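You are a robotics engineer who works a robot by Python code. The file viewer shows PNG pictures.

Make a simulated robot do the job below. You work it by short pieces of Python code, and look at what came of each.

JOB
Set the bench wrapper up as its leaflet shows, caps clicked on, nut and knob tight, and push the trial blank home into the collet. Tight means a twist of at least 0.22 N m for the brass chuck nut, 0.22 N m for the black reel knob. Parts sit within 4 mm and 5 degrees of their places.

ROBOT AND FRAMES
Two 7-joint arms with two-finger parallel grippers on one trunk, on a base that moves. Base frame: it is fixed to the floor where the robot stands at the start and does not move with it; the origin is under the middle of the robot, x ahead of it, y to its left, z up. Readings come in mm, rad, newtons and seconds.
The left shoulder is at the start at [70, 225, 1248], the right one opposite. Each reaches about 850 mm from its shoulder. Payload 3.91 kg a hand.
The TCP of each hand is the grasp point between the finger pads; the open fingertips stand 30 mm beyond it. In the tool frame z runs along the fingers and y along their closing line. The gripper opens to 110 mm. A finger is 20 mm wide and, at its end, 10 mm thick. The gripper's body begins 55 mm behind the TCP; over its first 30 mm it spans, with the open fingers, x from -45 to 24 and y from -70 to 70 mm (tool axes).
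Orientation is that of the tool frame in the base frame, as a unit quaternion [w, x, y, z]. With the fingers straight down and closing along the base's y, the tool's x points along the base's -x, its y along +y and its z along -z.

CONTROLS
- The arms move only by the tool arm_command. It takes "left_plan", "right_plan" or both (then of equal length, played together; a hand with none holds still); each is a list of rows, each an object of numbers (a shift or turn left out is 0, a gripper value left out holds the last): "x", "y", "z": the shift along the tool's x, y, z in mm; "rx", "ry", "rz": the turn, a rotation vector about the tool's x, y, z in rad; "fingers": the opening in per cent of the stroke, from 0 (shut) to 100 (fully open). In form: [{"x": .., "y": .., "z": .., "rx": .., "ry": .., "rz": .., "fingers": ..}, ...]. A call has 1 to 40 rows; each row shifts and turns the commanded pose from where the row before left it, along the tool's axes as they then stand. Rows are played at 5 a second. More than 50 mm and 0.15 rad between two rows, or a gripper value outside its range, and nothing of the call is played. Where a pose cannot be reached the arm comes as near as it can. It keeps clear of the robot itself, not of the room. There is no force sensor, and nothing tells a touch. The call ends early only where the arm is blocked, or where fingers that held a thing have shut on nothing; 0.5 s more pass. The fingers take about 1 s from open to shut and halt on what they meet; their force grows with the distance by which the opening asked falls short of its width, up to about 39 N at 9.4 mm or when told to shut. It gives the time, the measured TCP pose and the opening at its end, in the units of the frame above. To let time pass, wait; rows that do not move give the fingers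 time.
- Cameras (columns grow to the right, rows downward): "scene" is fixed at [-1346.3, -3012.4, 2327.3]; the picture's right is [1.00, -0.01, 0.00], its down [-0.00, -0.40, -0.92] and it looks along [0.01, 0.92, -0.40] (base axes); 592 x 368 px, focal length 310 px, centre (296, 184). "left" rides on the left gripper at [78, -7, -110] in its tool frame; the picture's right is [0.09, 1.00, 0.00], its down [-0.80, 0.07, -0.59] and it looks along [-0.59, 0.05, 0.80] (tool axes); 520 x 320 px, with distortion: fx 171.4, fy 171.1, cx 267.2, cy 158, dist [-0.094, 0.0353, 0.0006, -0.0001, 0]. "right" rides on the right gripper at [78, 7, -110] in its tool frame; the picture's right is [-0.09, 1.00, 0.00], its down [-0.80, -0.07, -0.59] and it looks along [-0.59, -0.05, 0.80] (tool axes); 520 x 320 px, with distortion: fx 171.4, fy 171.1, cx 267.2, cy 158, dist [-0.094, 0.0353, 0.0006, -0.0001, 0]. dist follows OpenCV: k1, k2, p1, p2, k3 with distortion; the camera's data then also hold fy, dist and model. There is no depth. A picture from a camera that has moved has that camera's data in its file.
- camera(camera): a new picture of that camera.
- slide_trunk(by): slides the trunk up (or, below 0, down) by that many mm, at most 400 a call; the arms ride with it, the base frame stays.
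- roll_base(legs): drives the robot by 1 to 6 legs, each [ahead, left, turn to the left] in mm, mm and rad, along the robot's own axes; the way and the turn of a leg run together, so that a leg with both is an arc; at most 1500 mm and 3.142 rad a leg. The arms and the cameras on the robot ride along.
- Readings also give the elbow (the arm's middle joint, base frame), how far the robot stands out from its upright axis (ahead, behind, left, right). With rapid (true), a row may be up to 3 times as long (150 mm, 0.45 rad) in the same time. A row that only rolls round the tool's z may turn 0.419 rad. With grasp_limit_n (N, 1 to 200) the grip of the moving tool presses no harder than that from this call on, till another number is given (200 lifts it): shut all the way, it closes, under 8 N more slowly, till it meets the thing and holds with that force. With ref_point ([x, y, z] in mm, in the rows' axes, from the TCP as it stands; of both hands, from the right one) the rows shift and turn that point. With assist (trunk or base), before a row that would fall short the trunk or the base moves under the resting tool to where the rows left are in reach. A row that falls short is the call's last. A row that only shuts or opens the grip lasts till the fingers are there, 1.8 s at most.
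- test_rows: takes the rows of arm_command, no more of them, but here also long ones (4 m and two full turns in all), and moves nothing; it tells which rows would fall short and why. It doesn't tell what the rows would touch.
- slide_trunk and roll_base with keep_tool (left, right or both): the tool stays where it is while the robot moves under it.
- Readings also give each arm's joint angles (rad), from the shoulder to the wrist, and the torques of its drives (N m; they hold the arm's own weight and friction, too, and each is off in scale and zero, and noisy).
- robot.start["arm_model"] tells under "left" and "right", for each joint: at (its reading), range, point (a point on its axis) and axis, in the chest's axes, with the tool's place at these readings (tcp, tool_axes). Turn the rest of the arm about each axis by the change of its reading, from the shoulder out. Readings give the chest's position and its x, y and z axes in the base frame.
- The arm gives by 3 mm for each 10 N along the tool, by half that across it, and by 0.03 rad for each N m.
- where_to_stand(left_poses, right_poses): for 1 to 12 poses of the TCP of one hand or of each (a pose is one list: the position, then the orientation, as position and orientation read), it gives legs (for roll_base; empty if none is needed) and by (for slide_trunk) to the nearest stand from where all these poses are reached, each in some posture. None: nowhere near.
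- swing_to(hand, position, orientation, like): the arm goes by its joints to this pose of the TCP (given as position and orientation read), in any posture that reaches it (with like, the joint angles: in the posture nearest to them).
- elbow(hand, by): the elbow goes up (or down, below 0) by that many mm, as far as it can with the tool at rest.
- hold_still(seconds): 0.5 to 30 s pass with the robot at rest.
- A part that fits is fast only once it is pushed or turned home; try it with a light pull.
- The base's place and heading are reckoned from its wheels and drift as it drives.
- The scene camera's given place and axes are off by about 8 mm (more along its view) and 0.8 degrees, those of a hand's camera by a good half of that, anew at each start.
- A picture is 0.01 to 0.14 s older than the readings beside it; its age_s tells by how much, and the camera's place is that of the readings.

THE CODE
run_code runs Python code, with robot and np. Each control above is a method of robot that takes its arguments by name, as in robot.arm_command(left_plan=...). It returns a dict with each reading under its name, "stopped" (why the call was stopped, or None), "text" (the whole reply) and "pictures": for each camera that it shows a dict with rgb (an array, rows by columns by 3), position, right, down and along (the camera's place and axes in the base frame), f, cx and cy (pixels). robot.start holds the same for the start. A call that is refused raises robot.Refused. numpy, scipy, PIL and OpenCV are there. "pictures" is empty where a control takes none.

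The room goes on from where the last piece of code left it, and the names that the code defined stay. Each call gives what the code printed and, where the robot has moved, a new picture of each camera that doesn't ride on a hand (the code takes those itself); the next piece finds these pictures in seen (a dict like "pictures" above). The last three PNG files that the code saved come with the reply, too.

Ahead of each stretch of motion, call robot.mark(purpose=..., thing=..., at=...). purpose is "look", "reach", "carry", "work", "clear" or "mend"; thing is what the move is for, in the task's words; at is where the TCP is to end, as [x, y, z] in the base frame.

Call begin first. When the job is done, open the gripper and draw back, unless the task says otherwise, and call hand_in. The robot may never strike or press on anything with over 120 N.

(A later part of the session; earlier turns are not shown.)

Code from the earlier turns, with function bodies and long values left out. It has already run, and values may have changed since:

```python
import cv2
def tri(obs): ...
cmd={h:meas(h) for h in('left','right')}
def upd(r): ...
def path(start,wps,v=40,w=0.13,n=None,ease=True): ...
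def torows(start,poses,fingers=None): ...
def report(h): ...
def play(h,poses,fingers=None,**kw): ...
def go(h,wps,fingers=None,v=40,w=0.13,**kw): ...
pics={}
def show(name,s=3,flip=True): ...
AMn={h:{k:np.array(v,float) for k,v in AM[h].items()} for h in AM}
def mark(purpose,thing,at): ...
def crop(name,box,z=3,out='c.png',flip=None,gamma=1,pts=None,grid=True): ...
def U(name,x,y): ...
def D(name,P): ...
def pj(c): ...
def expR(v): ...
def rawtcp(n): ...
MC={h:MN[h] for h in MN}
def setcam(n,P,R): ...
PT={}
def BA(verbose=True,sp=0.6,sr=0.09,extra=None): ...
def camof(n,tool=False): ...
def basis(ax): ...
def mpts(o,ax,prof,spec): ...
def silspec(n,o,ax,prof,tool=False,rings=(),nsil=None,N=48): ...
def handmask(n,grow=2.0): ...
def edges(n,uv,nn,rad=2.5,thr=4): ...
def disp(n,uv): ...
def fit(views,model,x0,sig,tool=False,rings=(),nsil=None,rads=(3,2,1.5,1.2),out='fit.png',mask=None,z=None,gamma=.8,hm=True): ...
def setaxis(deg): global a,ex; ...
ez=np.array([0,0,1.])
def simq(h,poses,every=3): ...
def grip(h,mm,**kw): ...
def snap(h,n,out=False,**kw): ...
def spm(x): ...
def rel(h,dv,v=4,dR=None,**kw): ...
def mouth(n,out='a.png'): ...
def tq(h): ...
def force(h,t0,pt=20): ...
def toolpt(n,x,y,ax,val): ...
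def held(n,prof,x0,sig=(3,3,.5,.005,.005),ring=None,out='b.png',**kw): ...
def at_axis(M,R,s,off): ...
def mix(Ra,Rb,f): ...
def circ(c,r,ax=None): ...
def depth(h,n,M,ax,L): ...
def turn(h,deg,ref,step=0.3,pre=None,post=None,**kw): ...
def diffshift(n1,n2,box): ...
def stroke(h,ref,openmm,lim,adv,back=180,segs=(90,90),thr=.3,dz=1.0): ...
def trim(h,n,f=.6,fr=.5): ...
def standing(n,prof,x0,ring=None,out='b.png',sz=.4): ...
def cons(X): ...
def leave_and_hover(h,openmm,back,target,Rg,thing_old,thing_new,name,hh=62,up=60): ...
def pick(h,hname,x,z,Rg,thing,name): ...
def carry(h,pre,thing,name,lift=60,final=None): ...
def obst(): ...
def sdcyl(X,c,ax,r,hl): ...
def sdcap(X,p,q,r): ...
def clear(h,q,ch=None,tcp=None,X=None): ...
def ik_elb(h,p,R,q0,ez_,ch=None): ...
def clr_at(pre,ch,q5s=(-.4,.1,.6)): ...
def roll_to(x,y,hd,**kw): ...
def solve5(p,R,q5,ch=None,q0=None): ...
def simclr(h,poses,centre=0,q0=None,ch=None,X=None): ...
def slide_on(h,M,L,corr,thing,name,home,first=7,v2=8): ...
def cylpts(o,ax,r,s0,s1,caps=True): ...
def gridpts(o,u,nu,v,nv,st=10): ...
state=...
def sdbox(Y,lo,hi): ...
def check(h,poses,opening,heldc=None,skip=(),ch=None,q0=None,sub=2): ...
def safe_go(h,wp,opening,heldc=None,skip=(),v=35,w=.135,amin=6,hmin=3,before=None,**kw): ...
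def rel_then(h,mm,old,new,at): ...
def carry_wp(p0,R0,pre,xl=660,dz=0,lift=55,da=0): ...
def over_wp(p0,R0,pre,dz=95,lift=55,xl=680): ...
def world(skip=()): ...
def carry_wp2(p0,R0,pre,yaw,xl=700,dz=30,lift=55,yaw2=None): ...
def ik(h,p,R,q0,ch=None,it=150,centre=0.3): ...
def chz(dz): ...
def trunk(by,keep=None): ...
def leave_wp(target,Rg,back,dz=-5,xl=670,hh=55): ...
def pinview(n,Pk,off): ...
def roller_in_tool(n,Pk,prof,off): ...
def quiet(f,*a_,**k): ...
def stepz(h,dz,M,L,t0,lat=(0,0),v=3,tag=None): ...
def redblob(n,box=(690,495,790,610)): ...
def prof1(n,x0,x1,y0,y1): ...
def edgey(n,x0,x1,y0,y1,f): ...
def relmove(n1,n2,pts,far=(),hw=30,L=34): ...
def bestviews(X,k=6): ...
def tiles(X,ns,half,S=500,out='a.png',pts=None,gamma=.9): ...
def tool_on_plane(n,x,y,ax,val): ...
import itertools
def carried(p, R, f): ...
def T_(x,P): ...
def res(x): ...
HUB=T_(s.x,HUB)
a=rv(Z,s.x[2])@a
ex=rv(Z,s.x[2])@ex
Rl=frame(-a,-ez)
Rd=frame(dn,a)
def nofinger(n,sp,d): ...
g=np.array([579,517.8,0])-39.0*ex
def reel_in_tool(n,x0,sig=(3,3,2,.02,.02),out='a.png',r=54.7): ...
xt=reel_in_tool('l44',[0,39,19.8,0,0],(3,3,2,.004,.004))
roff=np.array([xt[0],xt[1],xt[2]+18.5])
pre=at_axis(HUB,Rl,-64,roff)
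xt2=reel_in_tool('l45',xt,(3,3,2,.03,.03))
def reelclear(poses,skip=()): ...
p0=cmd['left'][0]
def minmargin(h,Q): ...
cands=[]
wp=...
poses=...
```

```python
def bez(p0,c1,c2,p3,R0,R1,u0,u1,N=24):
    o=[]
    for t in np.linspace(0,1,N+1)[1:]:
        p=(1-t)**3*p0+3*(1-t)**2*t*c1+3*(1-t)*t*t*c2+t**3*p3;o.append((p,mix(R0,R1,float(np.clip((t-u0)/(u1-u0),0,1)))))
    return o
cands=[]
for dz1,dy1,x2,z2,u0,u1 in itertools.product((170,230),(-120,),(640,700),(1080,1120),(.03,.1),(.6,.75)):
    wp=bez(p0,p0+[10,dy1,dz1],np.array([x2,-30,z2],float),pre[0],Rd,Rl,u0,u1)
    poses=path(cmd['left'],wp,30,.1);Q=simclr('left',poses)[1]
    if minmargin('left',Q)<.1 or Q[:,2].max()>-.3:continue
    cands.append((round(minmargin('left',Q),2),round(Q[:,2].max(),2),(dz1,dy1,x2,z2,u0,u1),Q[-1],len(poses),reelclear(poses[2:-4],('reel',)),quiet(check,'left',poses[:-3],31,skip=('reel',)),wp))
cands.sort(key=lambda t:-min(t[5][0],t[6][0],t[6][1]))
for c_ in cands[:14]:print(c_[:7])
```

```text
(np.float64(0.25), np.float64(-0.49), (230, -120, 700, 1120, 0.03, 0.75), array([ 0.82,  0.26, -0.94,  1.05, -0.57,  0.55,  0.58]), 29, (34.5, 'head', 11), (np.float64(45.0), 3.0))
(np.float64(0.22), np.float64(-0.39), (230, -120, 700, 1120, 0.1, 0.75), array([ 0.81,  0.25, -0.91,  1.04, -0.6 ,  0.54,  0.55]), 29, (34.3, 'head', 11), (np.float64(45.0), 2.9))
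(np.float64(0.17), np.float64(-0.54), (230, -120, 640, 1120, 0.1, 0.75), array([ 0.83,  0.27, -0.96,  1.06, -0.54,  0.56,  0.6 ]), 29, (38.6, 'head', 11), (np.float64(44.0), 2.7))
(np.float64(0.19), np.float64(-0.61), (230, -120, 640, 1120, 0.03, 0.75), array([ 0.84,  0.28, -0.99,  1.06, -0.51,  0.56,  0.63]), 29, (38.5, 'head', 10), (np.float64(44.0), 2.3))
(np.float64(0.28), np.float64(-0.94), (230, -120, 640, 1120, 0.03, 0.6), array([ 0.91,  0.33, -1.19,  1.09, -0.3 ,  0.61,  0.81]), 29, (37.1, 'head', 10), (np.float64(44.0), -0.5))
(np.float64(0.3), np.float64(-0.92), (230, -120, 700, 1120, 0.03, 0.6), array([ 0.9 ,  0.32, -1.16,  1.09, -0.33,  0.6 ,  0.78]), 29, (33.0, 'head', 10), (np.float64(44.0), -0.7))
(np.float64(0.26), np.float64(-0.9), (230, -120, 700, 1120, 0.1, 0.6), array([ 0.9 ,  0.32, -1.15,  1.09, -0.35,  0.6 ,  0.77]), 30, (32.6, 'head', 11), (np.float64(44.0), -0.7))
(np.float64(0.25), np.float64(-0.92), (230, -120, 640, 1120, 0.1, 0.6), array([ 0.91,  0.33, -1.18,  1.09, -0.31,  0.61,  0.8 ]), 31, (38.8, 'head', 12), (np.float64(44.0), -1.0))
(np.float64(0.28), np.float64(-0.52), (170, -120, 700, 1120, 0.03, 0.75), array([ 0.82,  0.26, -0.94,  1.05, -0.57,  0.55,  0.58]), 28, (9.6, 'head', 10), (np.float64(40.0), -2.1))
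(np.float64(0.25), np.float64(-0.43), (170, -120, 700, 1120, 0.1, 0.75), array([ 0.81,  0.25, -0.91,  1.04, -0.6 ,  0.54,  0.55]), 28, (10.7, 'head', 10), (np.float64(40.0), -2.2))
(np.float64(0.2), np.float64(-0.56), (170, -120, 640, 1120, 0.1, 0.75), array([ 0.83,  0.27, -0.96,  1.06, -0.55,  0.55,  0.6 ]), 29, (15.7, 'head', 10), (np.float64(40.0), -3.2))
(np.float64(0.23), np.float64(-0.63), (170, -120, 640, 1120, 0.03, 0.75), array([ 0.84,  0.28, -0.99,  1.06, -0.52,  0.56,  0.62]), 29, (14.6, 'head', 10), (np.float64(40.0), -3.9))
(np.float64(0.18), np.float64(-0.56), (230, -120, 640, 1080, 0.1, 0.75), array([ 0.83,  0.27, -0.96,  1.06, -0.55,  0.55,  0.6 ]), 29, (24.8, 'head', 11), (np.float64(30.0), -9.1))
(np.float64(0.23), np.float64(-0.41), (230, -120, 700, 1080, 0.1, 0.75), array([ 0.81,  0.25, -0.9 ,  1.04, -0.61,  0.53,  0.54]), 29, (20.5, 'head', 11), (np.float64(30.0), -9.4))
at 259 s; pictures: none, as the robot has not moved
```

```python
def bez(p0,c1,c2,p3,R0,R1,u0,u1,N=24,pw=1):
    o=[]
    for t in np.linspace(0,1,N+1)[1:]:
        p=(1-t)**3*p0+3*(1-t)**2*t*c1+3*(1-t)*t*t*c2+t**3*p3;f=float(np.clip((t-u0)/(u1-u0),0,1));o.append((p,mix(R0,R1,1-(1-f)**pw)))
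    return o
cands=[]
for dz1,x2,y2,z2,u1,pw in itertools.product((200,240),(640,700),(-60,-130),(1130,1170),(.8,.95),(1.3,1.6)):
    wp=bez(p0,p0+[10,-120,dz1],np.array([x2,y2,z2],float),pre[0],Rd,Rl,.03,u1,pw=pw)
    poses=path(cmd['left'],wp,30,.1);Q=simclr('left',poses)[1]
    if minmargin('left',Q)<.1 or Q[:,2].max()>-.3:continue
    cands.append((round(minmargin('left',Q),2),round(Q[:,2].max(),2),(dz1,x2,y2,z2,u1,pw),Q[-1],len(poses),reelclear(poses[2:-3],('reel',)),quiet(check,'left',poses[:-3],31,skip=('reel',),sub=1),wp))
cands.sort(key=lambda t:-min(t[5][0],t[6][0],t[6][1]))
for c_ in cands[:16]:print(c_[:7])
```

```text
(np.float64(0.2), np.float64(-0.41), (240, 700, -130, 1170, 0.95, 1.6), array([ 0.81,  0.25, -0.91,  1.04, -0.6 ,  0.54,  0.55]), 30, (47.1, 'p4', 24), (np.float64(79.0), 51.6))
(np.float64(0.23), np.float64(-0.49), (240, 700, -60, 1170, 0.95, 1.6), array([ 0.82,  0.26, -0.94,  1.05, -0.56,  0.55,  0.58]), 30, (51.7, 'head', 11), (np.float64(72.0), 42.9))
(np.float64(0.21), np.float64(-0.51), (240, 700, -130, 1170, 0.8, 1.3), array([ 0.83,  0.27, -0.96,  1.06, -0.55,  0.55,  0.6 ]), 30, (46.1, 'p4', 24), (np.float64(73.0), 41.6))
(np.float64(0.15), np.float64(-0.35), (200, 640, -60, 1170, 0.95, 1.3), array([ 0.8 ,  0.24, -0.87,  1.03, -0.64,  0.52,  0.51]), 29, (41.5, 'head', 10), (np.float64(72.0), 46.9))
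(np.float64(0.14), np.float64(-0.52), (240, 640, -130, 1170, 0.95, 1.6), array([ 0.83,  0.26, -0.95,  1.05, -0.56,  0.55,  0.59]), 30, (41.3, 'p4', 24), (np.float64(72.0), 51.8))
(np.float64(0.17), np.float64(-0.59), (240, 640, -60, 1170, 0.95, 1.6), array([ 0.84,  0.28, -0.98,  1.06, -0.52,  0.56,  0.62]), 30, (52.1, 'p4', 24), (np.float64(68.0), 41.1))
(np.float64(0.15), np.float64(-0.6), (240, 640, -130, 1170, 0.8, 1.3), array([ 0.84,  0.28, -1.  ,  1.06, -0.51,  0.57,  0.63]), 30, (40.8, 'p4', 24), (np.float64(68.0), 41.5))
(np.float64(0.16), np.float64(-0.55), (200, 640, -130, 1170, 0.95, 1.6), array([ 0.83,  0.27, -0.95,  1.05, -0.56,  0.55,  0.59]), 30, (37.2, 'head', 10), (np.float64(71.0), 45.5))
(np.float64(0.24), np.float64(-0.72), (240, 700, -130, 1170, 0.8, 1.6), array([ 0.86,  0.3 , -1.06,  1.08, -0.44,  0.58,  0.69]), 30, (46.7, 'p4', 24), (np.float64(72.0), 37.1))
(np.float64(0.15), np.float64(-0.35), (240, 640, -60, 1130, 0.95, 1.3), array([ 0.8 ,  0.24, -0.86,  1.03, -0.65,  0.52,  0.51]), 29, (45.1, 'head', 11), (np.float64(66.0), 36.6))
(np.float64(0.25), np.float64(-0.51), (200, 700, -60, 1170, 0.95, 1.6), array([ 0.82,  0.26, -0.94,  1.05, -0.56,  0.55,  0.58]), 29, (36.4, 'head', 10), (np.float64(71.0), 37.8))
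(np.float64(0.19), np.float64(-0.6), (200, 640, -60, 1170, 0.95, 1.6), array([ 0.84,  0.28, -0.98,  1.06, -0.52,  0.56,  0.62]), 30, (41.8, 'head', 10), (np.float64(67.0), 36.3))
(np.float64(0.16), np.float64(-0.56), (240, 640, -130, 1130, 0.95, 1.6), array([ 0.83,  0.27, -0.95,  1.05, -0.56,  0.55,  0.59]), 30, (42.4, 'head', 11), (np.float64(64.0), 36.1))
(np.float64(0.21), np.float64(-0.46), (240, 700, -130, 1130, 0.95, 1.6), array([ 0.81,  0.25, -0.91,  1.04, -0.6 ,  0.54,  0.55]), 29, (36.9, 'head', 10), (np.float64(71.0), 35.8))
(np.float64(0.19), np.float64(-0.79), (240, 640, -130, 1170, 0.8, 1.6), array([ 0.87,  0.31, -1.09,  1.08, -0.41,  0.59,  0.72]), 30, (41.4, 'p4', 24), (np.float64(68.0), 34.7))
(np.float64(0.17), np.float64(-0.62), (200, 640, -130, 1170, 0.8, 1.3), array([ 0.84,  0.28, -0.99,  1.06, -0.51,  0.57,  0.63]), 30, (36.8, 'head', 10), (np.float64(67.0), 33.8))
at 259 s; pictures: none, as the robot has not moved
```

```python
wp=bez(p0,p0+[10,-120,240],np.array([700,-60,1170.]),pre[0],Rd,Rl,.03,.95,pw=1.6)
ok=safe_go('left',wp,31,skip=('reel',),v=32,w=.1)
snap('left','l46',out=True);snap('right','r42');crop('r42',(380,560,800,950),2.5,'b.png')
xt3=reel_in_tool('l46',xt,(3,3,2,.03,.03));print(xt3-xt,np.degrees(xt3[3:]))
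```

```text
check: arm 59.0 @ 53 57.0 @ 53 of 56 {'finger': (19.1, 'p4', 55), 'body': (87.8, 'wall', 55), 'cam': (42.0, 'head', 43)} q end [ 0.83  0.27 -0.97  1.06 -0.54  0.56  0.6 ] margin 0.24
left pos [ 825.6 -167.6 1033.5] err [-0.56  1.18 -0.63] rot err deg [ 0.06 -0.17 -0.06] open 30.4 stopped None t 265.1
   q [ 0.82  0.29 -0.96  1.1  -0.54  0.55  0.6 ] tq [19.09 -0.96  7.39  6.36  1.32  1.12  0.02]
l46 tcp [ 825.5  -167.66 1033.15] off [-0.67  1.11 -0.97] [ 0.07 -0.18 -0.  ]
r42 tcp [ 547.06 -368.34 1124.3 ] off [ 0.66  1.06 -0.1 ] [ 0.02  0.16 -0.01]
fit [-0.66 39.78 19.33 -0.01 -0.01] sd [0.13 0.22 0.36 0.01 0.01] rms px 0.16
[-0.25  0.08 -0.04 -0.01 -0.01] [-0.62 -0.57]
at 265 s; pictures: scene, l46.png, b.png, a.png
```

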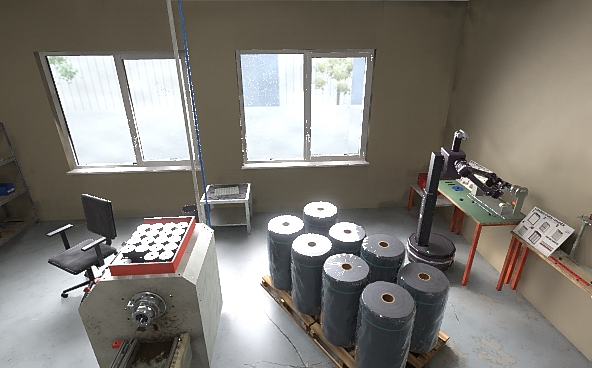

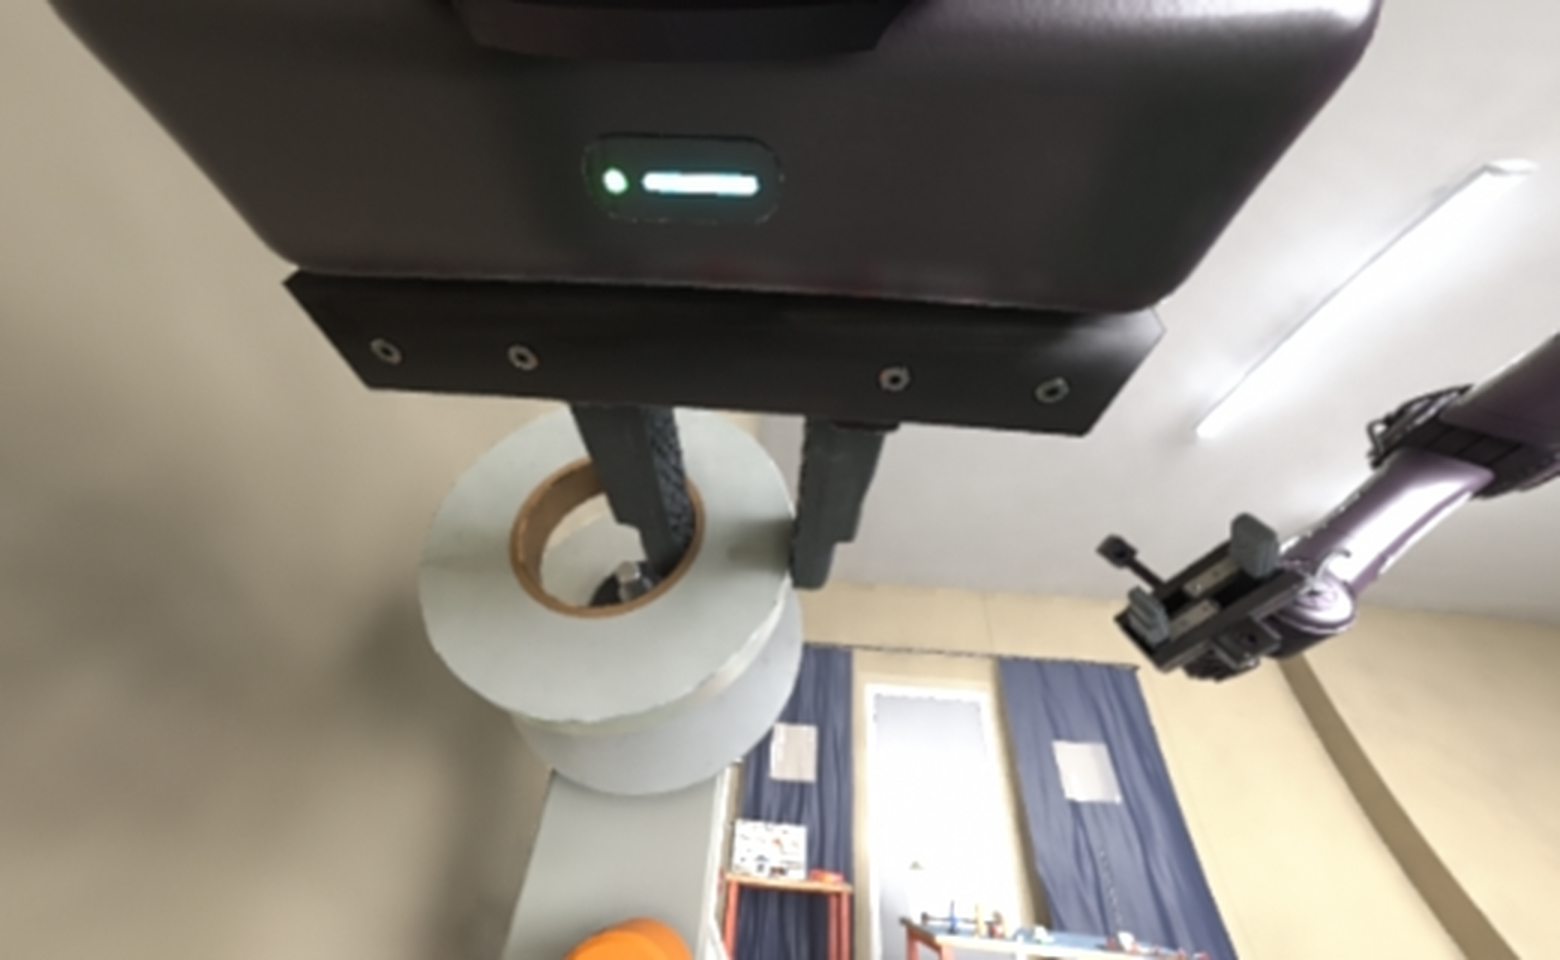

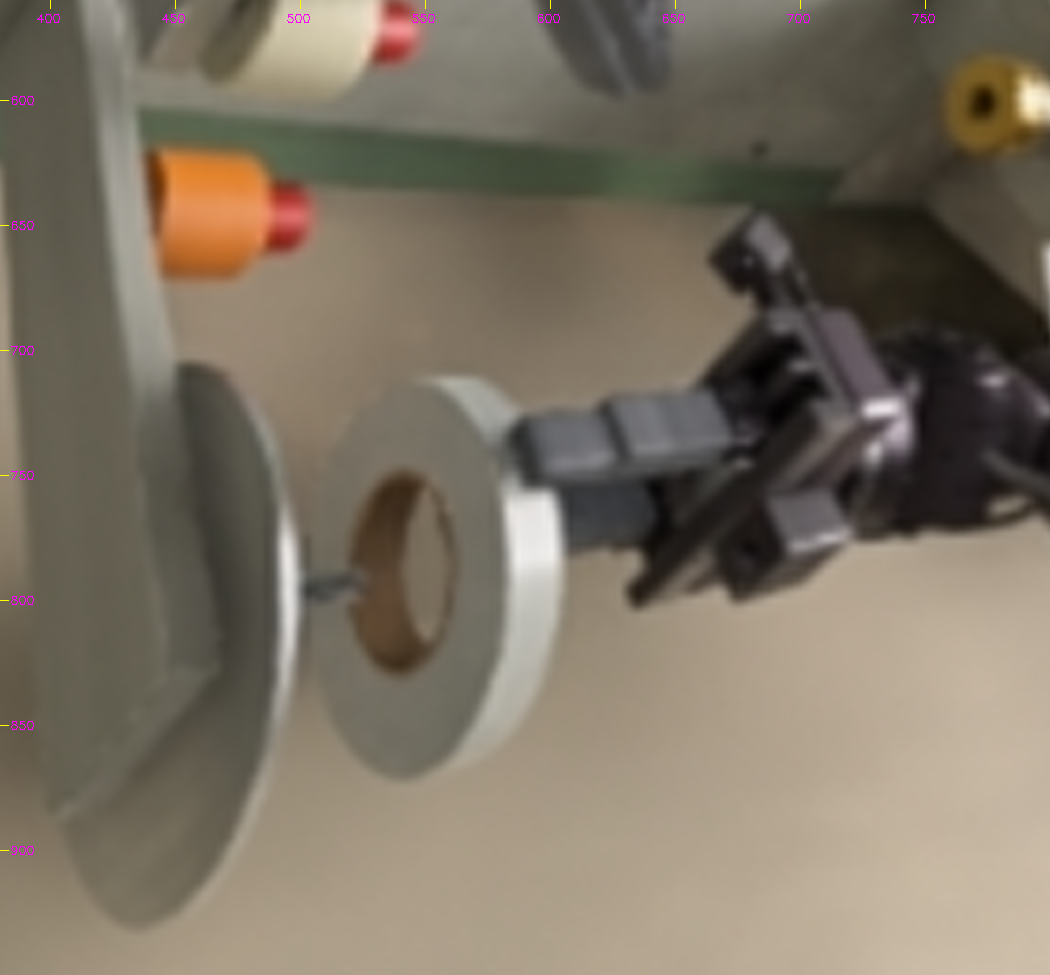

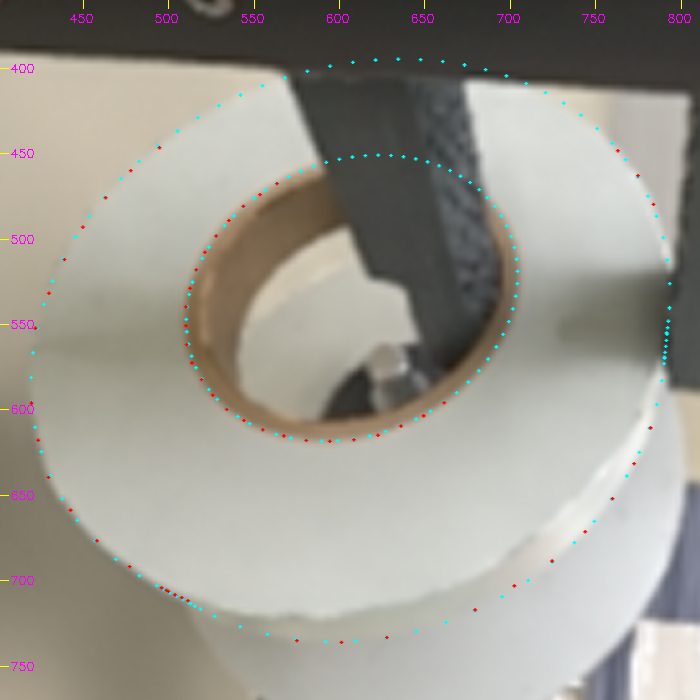

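```python
def tooldisp(n,B):
    t,Rm=MC[pics[n]['hand']];return disp(n,pj((np.array(B,float)-t)@Rm))
def ringpts(c,r,N=60):
    t=np.linspace(0,2*np.pi,N,endpoint=False);return np.array(c)+r*np.c_[np.cos(t),np.sin(t),0*t]
def inside(H,d,m=0):
    H=cv2.convexHull(np.array(H,np.float32));return np.array([cv2.pointPolygonTest(H,tuple(map(float,q)),True)>m for q in d],bool)
def hub_in_tool(n,vis,out='a.png',sz=1.5):
    P,R=pics[n]['est'];c=R.T@(HUB-P);axt=R.T@a
    return fit([n],lambda x:(x[:3],axt,[(-3,65),(0,65),(17.6,22.4),(55.3,3.1)]),c,[3,3,sz],tool=True,rings=(2,3),nsil=2,rads=(2.5,2,1.5,1),out=out,mask=vis)
def reelvis(n,sp,d):
    c=xt3[:3];c2=c+[0,0,18.5]
    hole=inside(tooldisp(n,ringpts(c,25.3)),d,4)&inside(tooldisp(n,ringpts(c2,25.3)),d,4)
    out=~inside(tooldisp(n,np.vstack([ringpts(c,55),ringpts(c2,55)])),d,-5)
    P,R=pics[n]['est'];axl=np.vstack([D(n,cylpts(HUB,a,6.5,17,39,False)),D(n,cylpts(HUB,a,4.5,39,56,False))])
    tip=D(n,np.array([HUB+55.3*a]))[0]
    return (hole|out)&nofinger(n,sp,d)&~((sp[:,0]==2)&inside(axl,d,-3))&~((sp[:,0]==3)&(d[:,1]>tip[1]))
hb=hub_in_tool('l46',reelvis);P,R=pics['l46']['est'];print('expected',R.T@(HUB-P),'world',P+R@hb,HUB)
print('hub face in tool',hb+17.6*R.T@a,'reel lead',xt3[:3]+18.5*np.array([xt3[3],xt3[4],1]))
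print(tri([U('l46',627,571),U('r42',526.3,792.5)]),PT['p4'])
```

```text
fit [ -2.    40.92 105.32] sd [0.18 0.18 0.45] rms px 0.30
expected [ -1.36  40.31 103.02] world [ 872.23 -270.53 1035.18] [ 871.5  -268.27 1034.54]
hub face in tool [-1.98 40.92 87.72] reel lead [-0.86 39.6  37.83]
(array([ 868.04, -213.68, 1034.16]), [0.5, 0.5]) [ 868.4  -212.85 1034.84]
at 265 s; pictures: a.png
```

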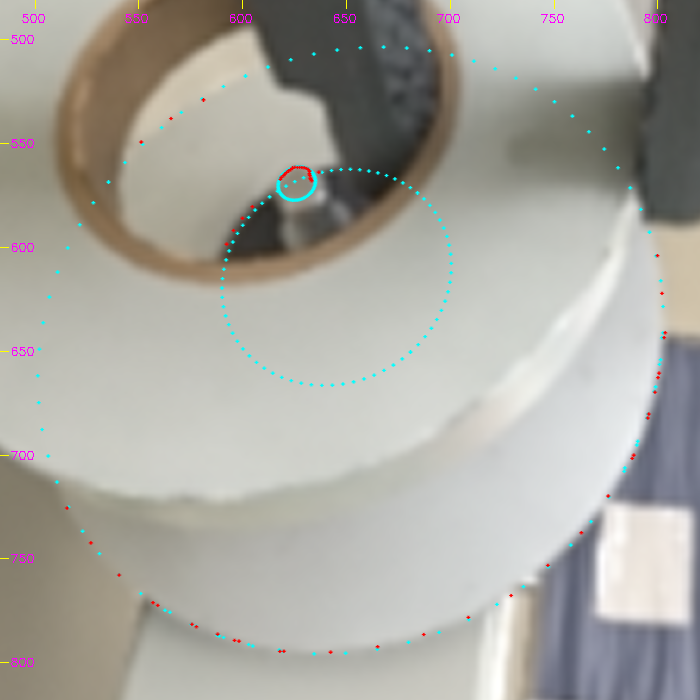

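```python
HUB=np.array([871.7,-269.4,1034.7]);PT['p4']=HUB+55.5*a
roff=np.array([-.75,39.65,37.85]);L=roff[2]
mark('carry','tape reel',at_axis(HUB,Rl,-10,roff)[0])
t=at_axis(HUB,Rl,-21.5,roff);go('left',[(t[0]+.3*ex+.4*ez,Rl)],v=12)
snap('left','l47',out=True);snap('right','r43');crop('r43',(380,560,800,950),2.5,'b.png')
hb=hub_in_tool('l47',reelvis);P,R=pics['l47']['est'];print('expected',R.T@(HUB-P),'world',P+R@hb,HUB)
print('hub face in tool',hb+17.6*R.T@a,'reel lead',roff)
```

```text
left pos [ 828.6 -210.1 1035. ] err [-0.49  2.25  0.65] rot err deg [ 0.06 -0.06  0.06] open 30.4 stopped None t 266.6
   q [ 0.87  0.17 -0.99  0.96 -0.52  0.54  0.59] tq [20.19 -1.96  7.02  6.32  1.32  1.    0.04]
l47 tcp [ 828.66 -210.23 1035.39] off [-0.42  2.12  1.04] [ 0.07 -0.13  0.04]
r43 tcp [ 547.06 -368.14 1124.39] off [ 0.66  1.26 -0.01] [0.01 0.1  0.05]
fit [-1.07 39.75 61.05] sd [0.15 0.19 0.65] rms px 0.19
expected [ 0.71 39.61 61.52] world [ 871.81 -268.92 1036.49] [ 871.7 -269.4 1034.7]
hub face in tool [-1.05 39.76 43.45] reel lead [-0.75 39.65 37.85]
at 267 s; pictures: scene, l47.png, b.png, a.png
```

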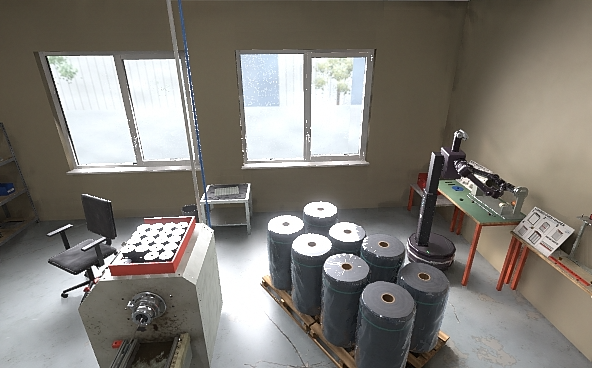

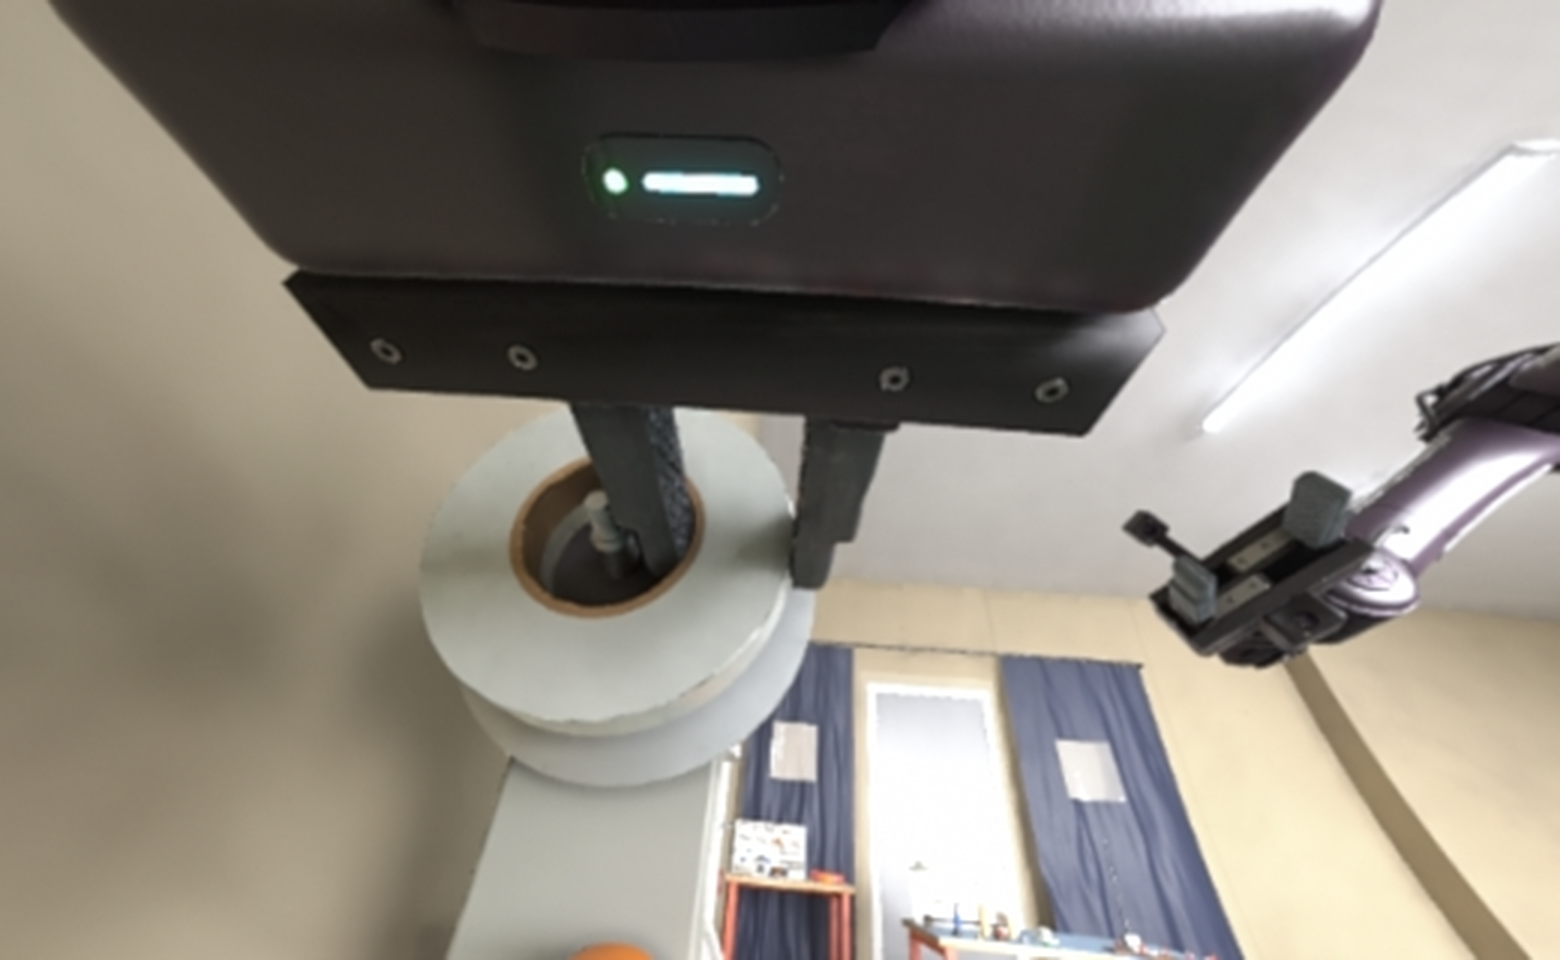

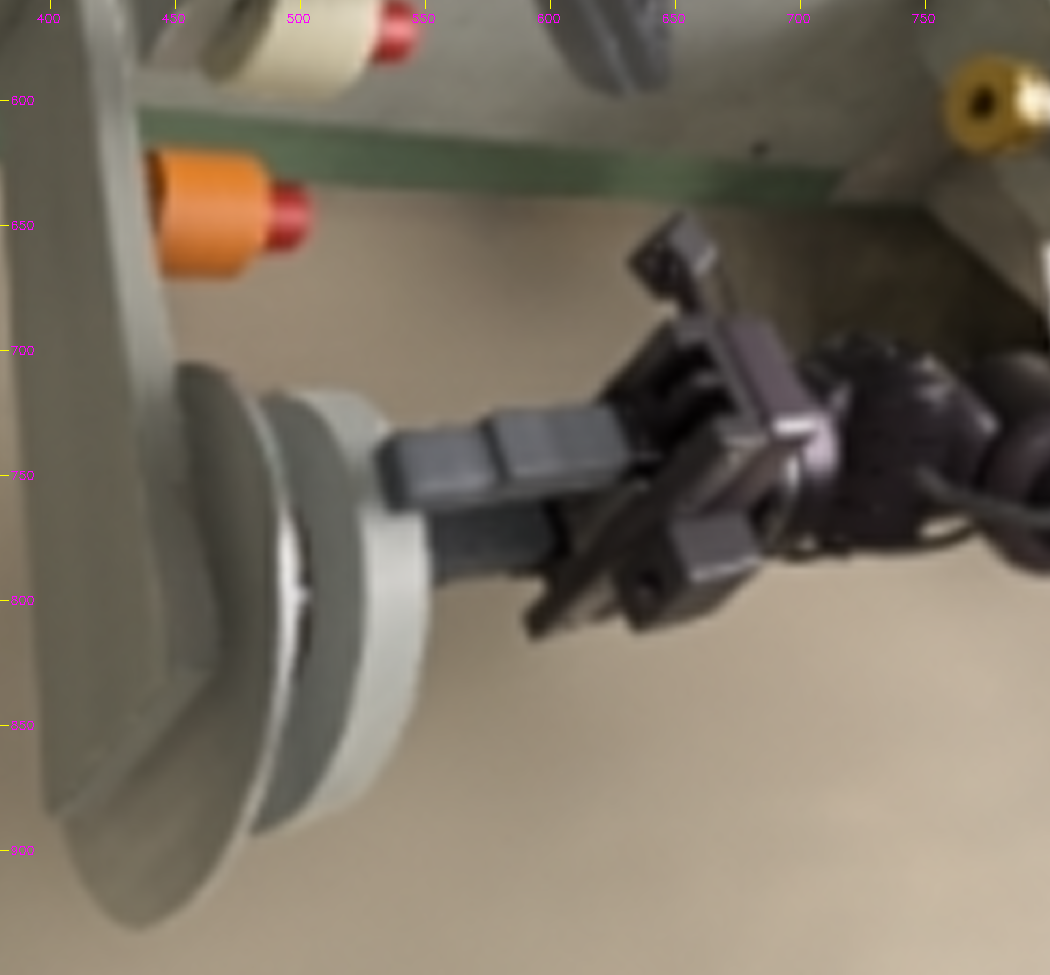

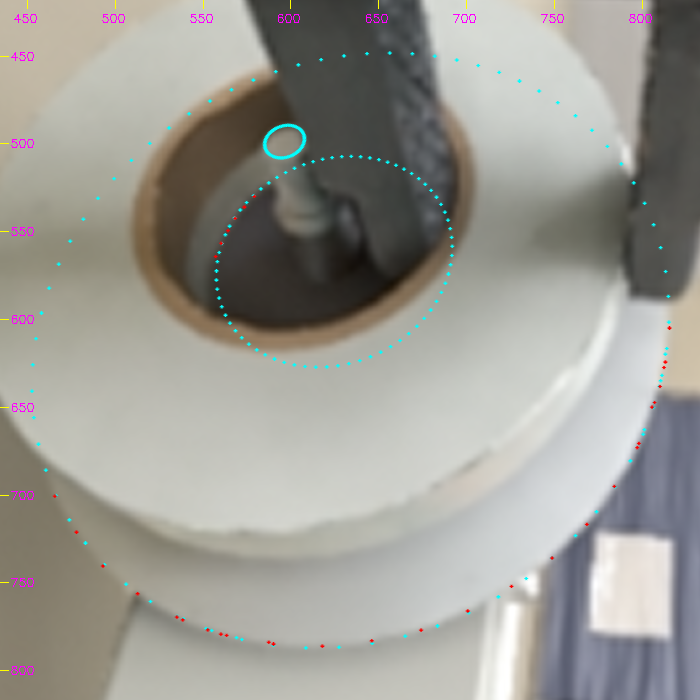

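```python
HUB=np.array([871.8,-269.1,1035.7]);PT['p4']=HUB+55.5*a
t0=tq('left');p,R=cmd['left']
go('left',[(p-9*a,R),(p-14.5*a-.5*ez,R)],v=4);F=force('left',t0)
snap('left','l48');crop('l48',(400,380,860,800),2.4,'a.png',gamma=.7);snap('right','r44');crop('r44',(380,560,800,950),2.5,'b.png')
depth('left','l48',HUB,-a,30)
xt3=reel_in_tool('l48',xt3,(3,3,2,.03,.03),out=None);hb=hub_in_tool('l48',reelvis,out=None);print('hub face',hb[2]-17.6)
```

```text
left pos [ 828.9 -223.1 1035. ] err [-1.    3.72  1.15] rot err deg [ 0.06 -0.17  0.17] open 30.4 stopped None t 267.8
   q [ 0.89  0.13 -1.    0.92 -0.51  0.54  0.58] tq [19.99 -4.44  6.54  7.72  1.25  1.34  0.05]
   force by hand (ex,a,z) [-1.2  -3.4   0.97] dtq7 0.01
l48 tcp [ 829.2  -222.89 1033.94] off [-0.7   3.94  0.09] [ 0.1  -0.21  0.22]
r44 tcp [ 546.89 -367.2  1125.04] off [0.49 2.2  0.64] [-0.05  0.07  0.11]
   depth -18.5 cmd depth -14.6 axis in tool [-1.68 39.77]
fit [-0.62 39.8  19.33 -0.01 -0.01] sd [0.12 0.19 0.33 0.01 0.01] rms px 0.17
fit [-1.48 39.96 47.9 ] sd [0.12 0.19 1.04] rms px 0.23
hub face 30.297244066657576
at 268 s; pictures: scene, a.png, b.png
```

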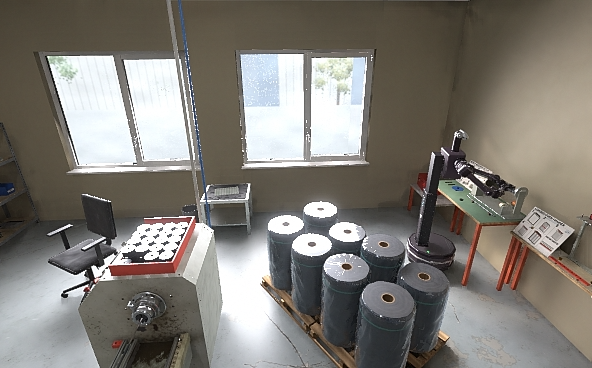

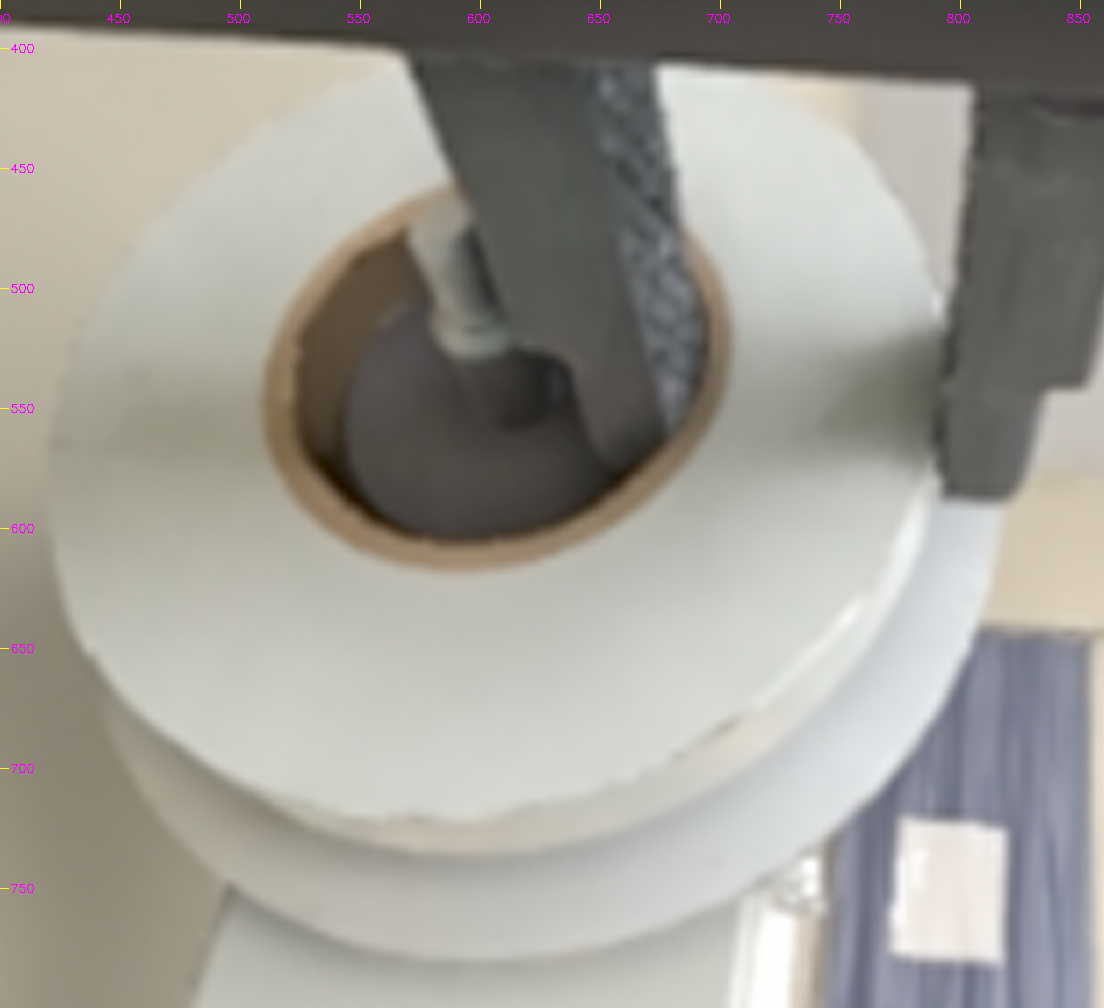

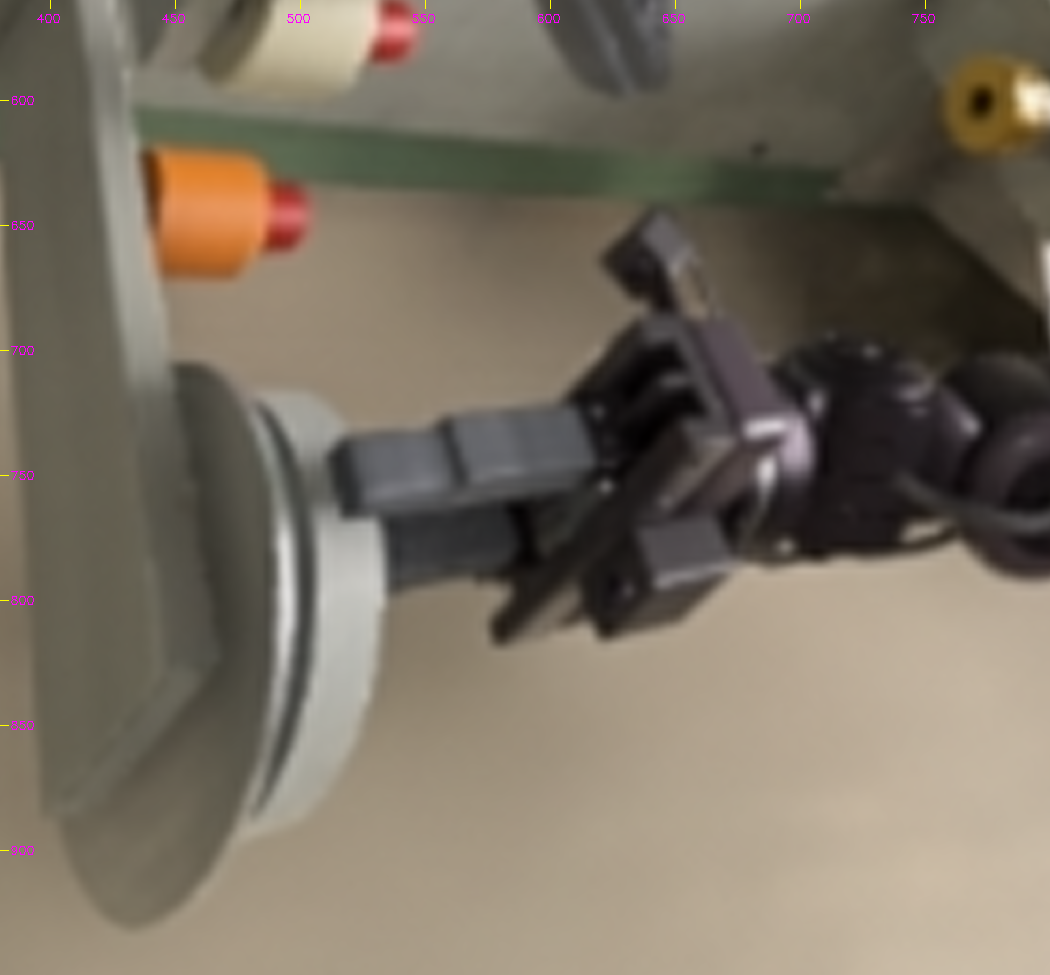

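```python
p,R=cmd['left'];mark('clear','tape reel',p+20*a)
play('left',[(p+2.5*a,R)]*4,fingers=37/1.1) if False else None
r=robot.arm_command(left_plan=[{'z':-2.5},{'fingers':37/1.1}]);upd(r);cmd['left']=(p-2.5*R[:,2],R);report('left')
snap('left','l49');crop('l49',(400,380,860,800),2.4,'a.png',gamma=.7);snap('right','r45');crop('r45',(380,560,800,950),2.5,'b.png')
xt4=reel_in_tool('l49',xt3,(3,3,4,.1,.1),out='c.png');print(np.degrees(xt4[3:]))
```

```text
left pos [ 829.9 -223.1 1035.3] err [0.14 1.23 1.45] rot err deg [ 0.17 -0.05  0.17] open 37.3 stopped None t 269.0
   q [ 0.88  0.13 -0.99  0.92 -0.51  0.54  0.59] tq [20.17 -2.95  6.14  5.75  1.24  0.87  0.01]
l49 tcp [ 829.62 -223.07 1035.27] off [-0.14  1.26  1.42] [ 0.14 -0.1   0.16]
r45 tcp [ 546.91 -367.55 1125.  ] off [0.51 1.85 0.6 ] [-0.05  0.07  0.1 ]
fit [ 0.59 40.72 21.92 -0.02 -0.04] sd [0.2  0.14 0.38 0.01 0.01] rms px 0.30
[-1.23 -2.54]
at 269 s; pictures: scene, a.png, b.png, c.png
```

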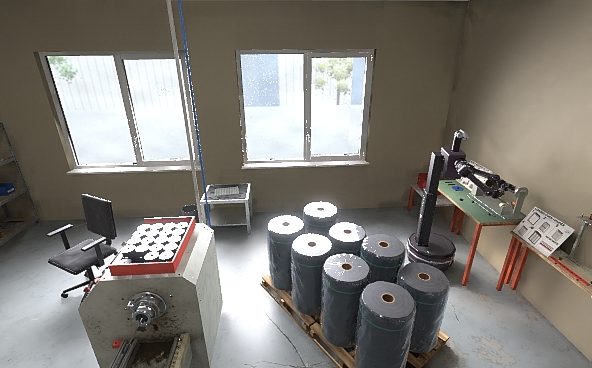

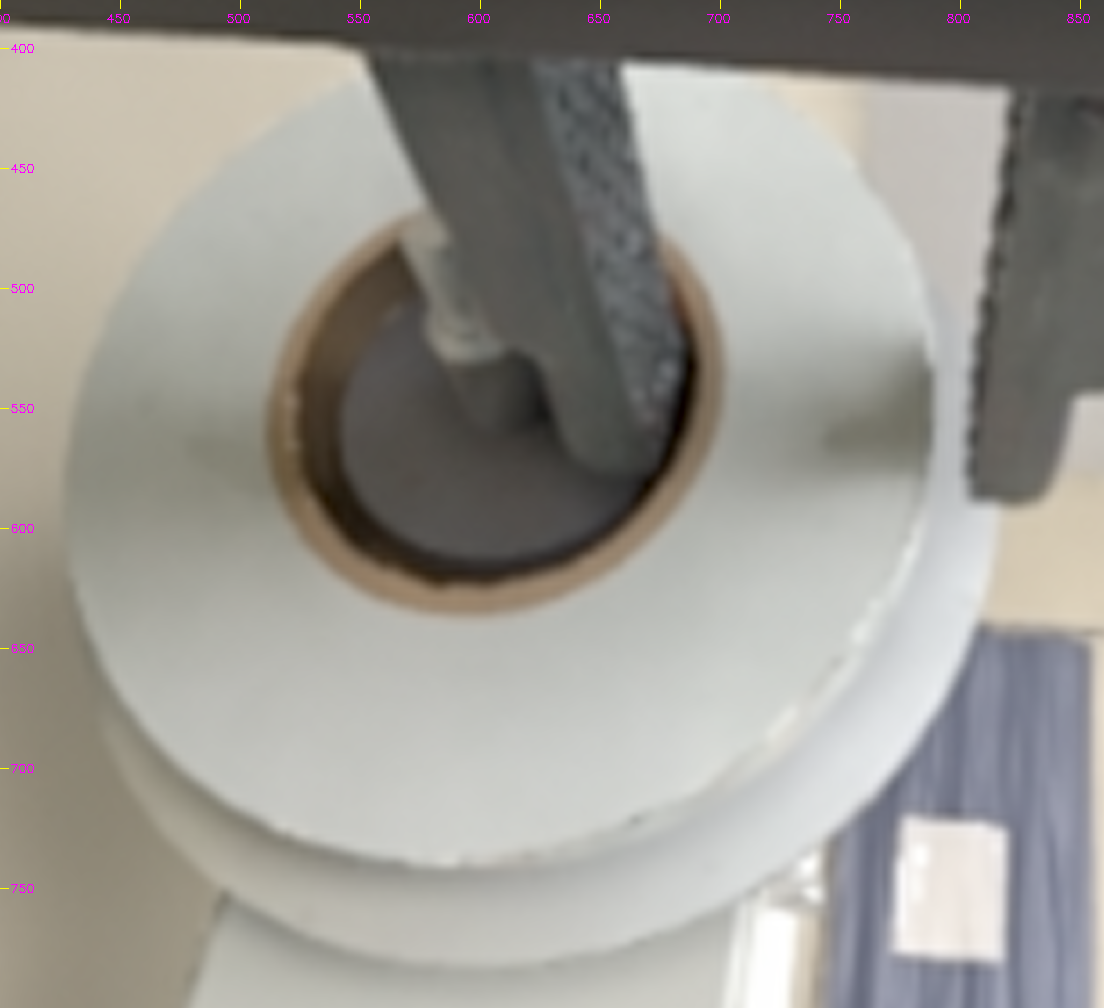

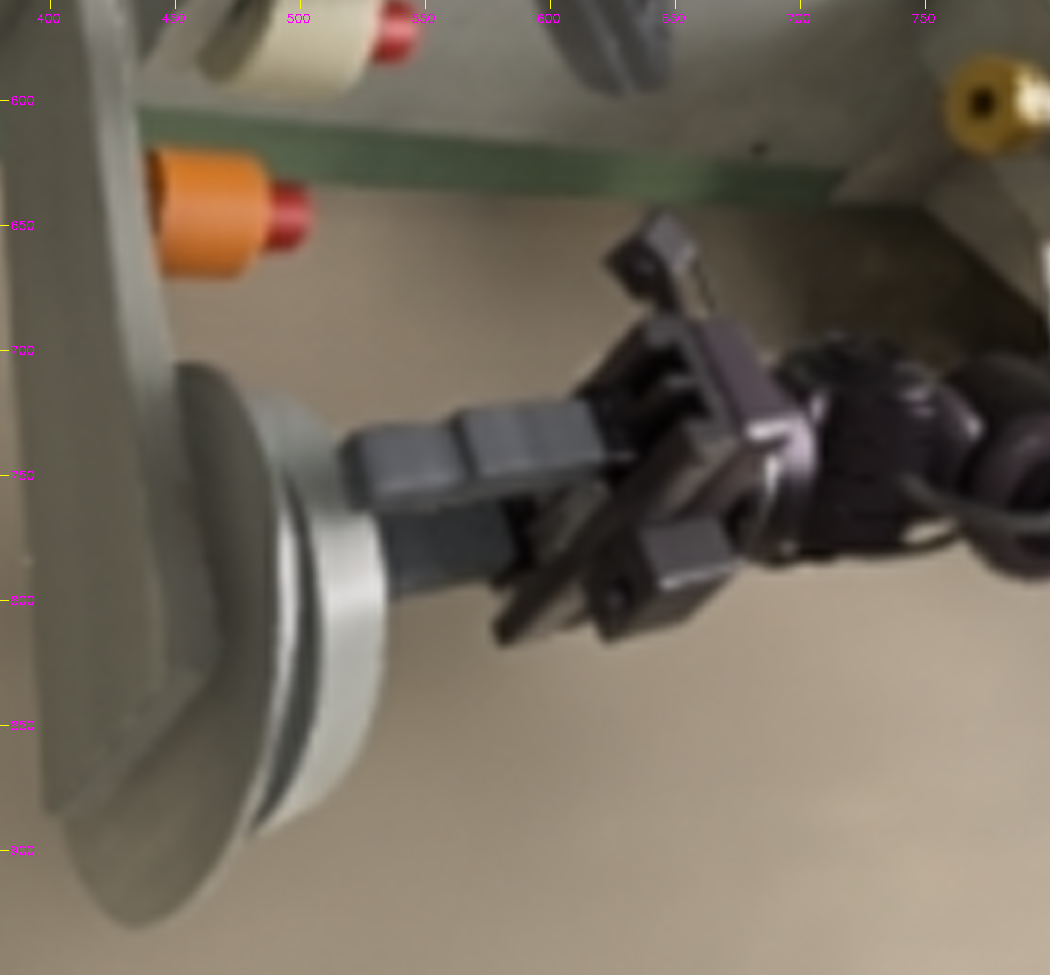

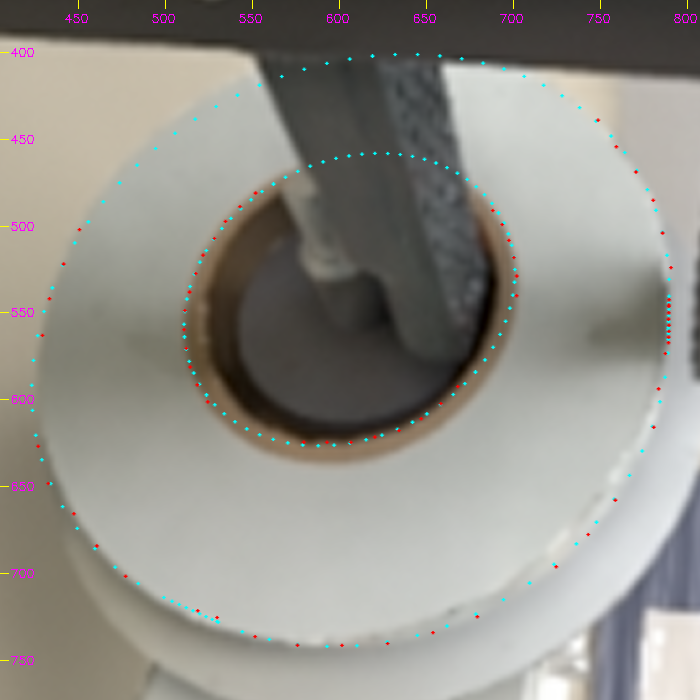

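```python
def hubpose(u,z,s,R=None): return (HUB+u*ex+z*ez+(s+30)*a,Rl if R is None else R)
p,R=cmd['left'];u0=(p-HUB)@ex;z0=(p-HUB)[2];print(u0,z0,(p-HUB)@a-30)
end=hubpose(-29,34,14.0);mark('work','tape reel',end[0])
go('left',[hubpose(u0,z0,34),hubpose(u0+1,z0+8,37),hubpose(-31,30,37),hubpose(-29,34,33)],v=9)
t0=tq('left')
go('left',[end],v=4);force('left',t0)
snap('left','l50',out=True);depth('left','l50',HUB,-a,30);snap('right','r46');crop('r46',(380,560,800,950),2.5,'b.png')
def reel_world(ns,x0,out='c.png'):
    x=fit(ns,lambda x:(HUB+x[0]*ex+x[1]*ez+x[2]*a,-a+x[3]*ex+x[4]*ez,[(0,54.7),(18.5,54.7),(0,28.6)]),x0,[2,2,4,.08,.08],rings=(2,),nsil=2,out=out,rads=(3,2,1.5,1),mask=nofinger);print('tilt deg',np.degrees(x[3:]));return x
reel_world(['l50'],[0,-1,18.5,0,0])
```

```text
-39.46664256656354 -1.849999999999909 17.056070566860967
left pos [ 839.1 -205.8 1070.1] err [-0.22  2.02  0.4 ] rot err deg [0.11 0.   0.11] open 37.3 stopped None t 270.8
   q [ 0.91  0.19 -0.95  1.02 -0.56  0.5   0.63] tq [19.86 -1.97  6.45  5.61  1.2   0.71  0.06]
left pos [ 840.7 -223.7 1070.7] err [0.32 3.09 1.  ] rot err deg [ 0.06 -0.06  0.29] open 37.2 stopped None t 272.3
   q [ 0.93  0.14 -0.96  0.96 -0.54  0.5   0.63] tq [20.42 -3.92  5.76  5.58  1.33  0.56  0.05]
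   force by hand (ex,a,z) [ 0.92 -4.56 -0.47] dtq7 -0.01
l50 tcp [ 840.37 -222.85 1070.93] off [-0.01  3.94  1.23] [ 0.08 -0.08  0.29]
   depth -17.9 cmd depth -14.0 axis in tool [35.21 28.49]
r46 tcp [ 546.6  -366.82 1125.22] off [0.2  2.58 0.82] [-0.06  0.06  0.11]
fit [ 0.7  -1.18 17.76  0.01  0.01] sd [0.12 0.09 0.29 0.01 0.01] rms px 0.26
tilt deg [0.35 0.32]
at 272 s; pictures: scene, l50.png, b.png, c.png
```

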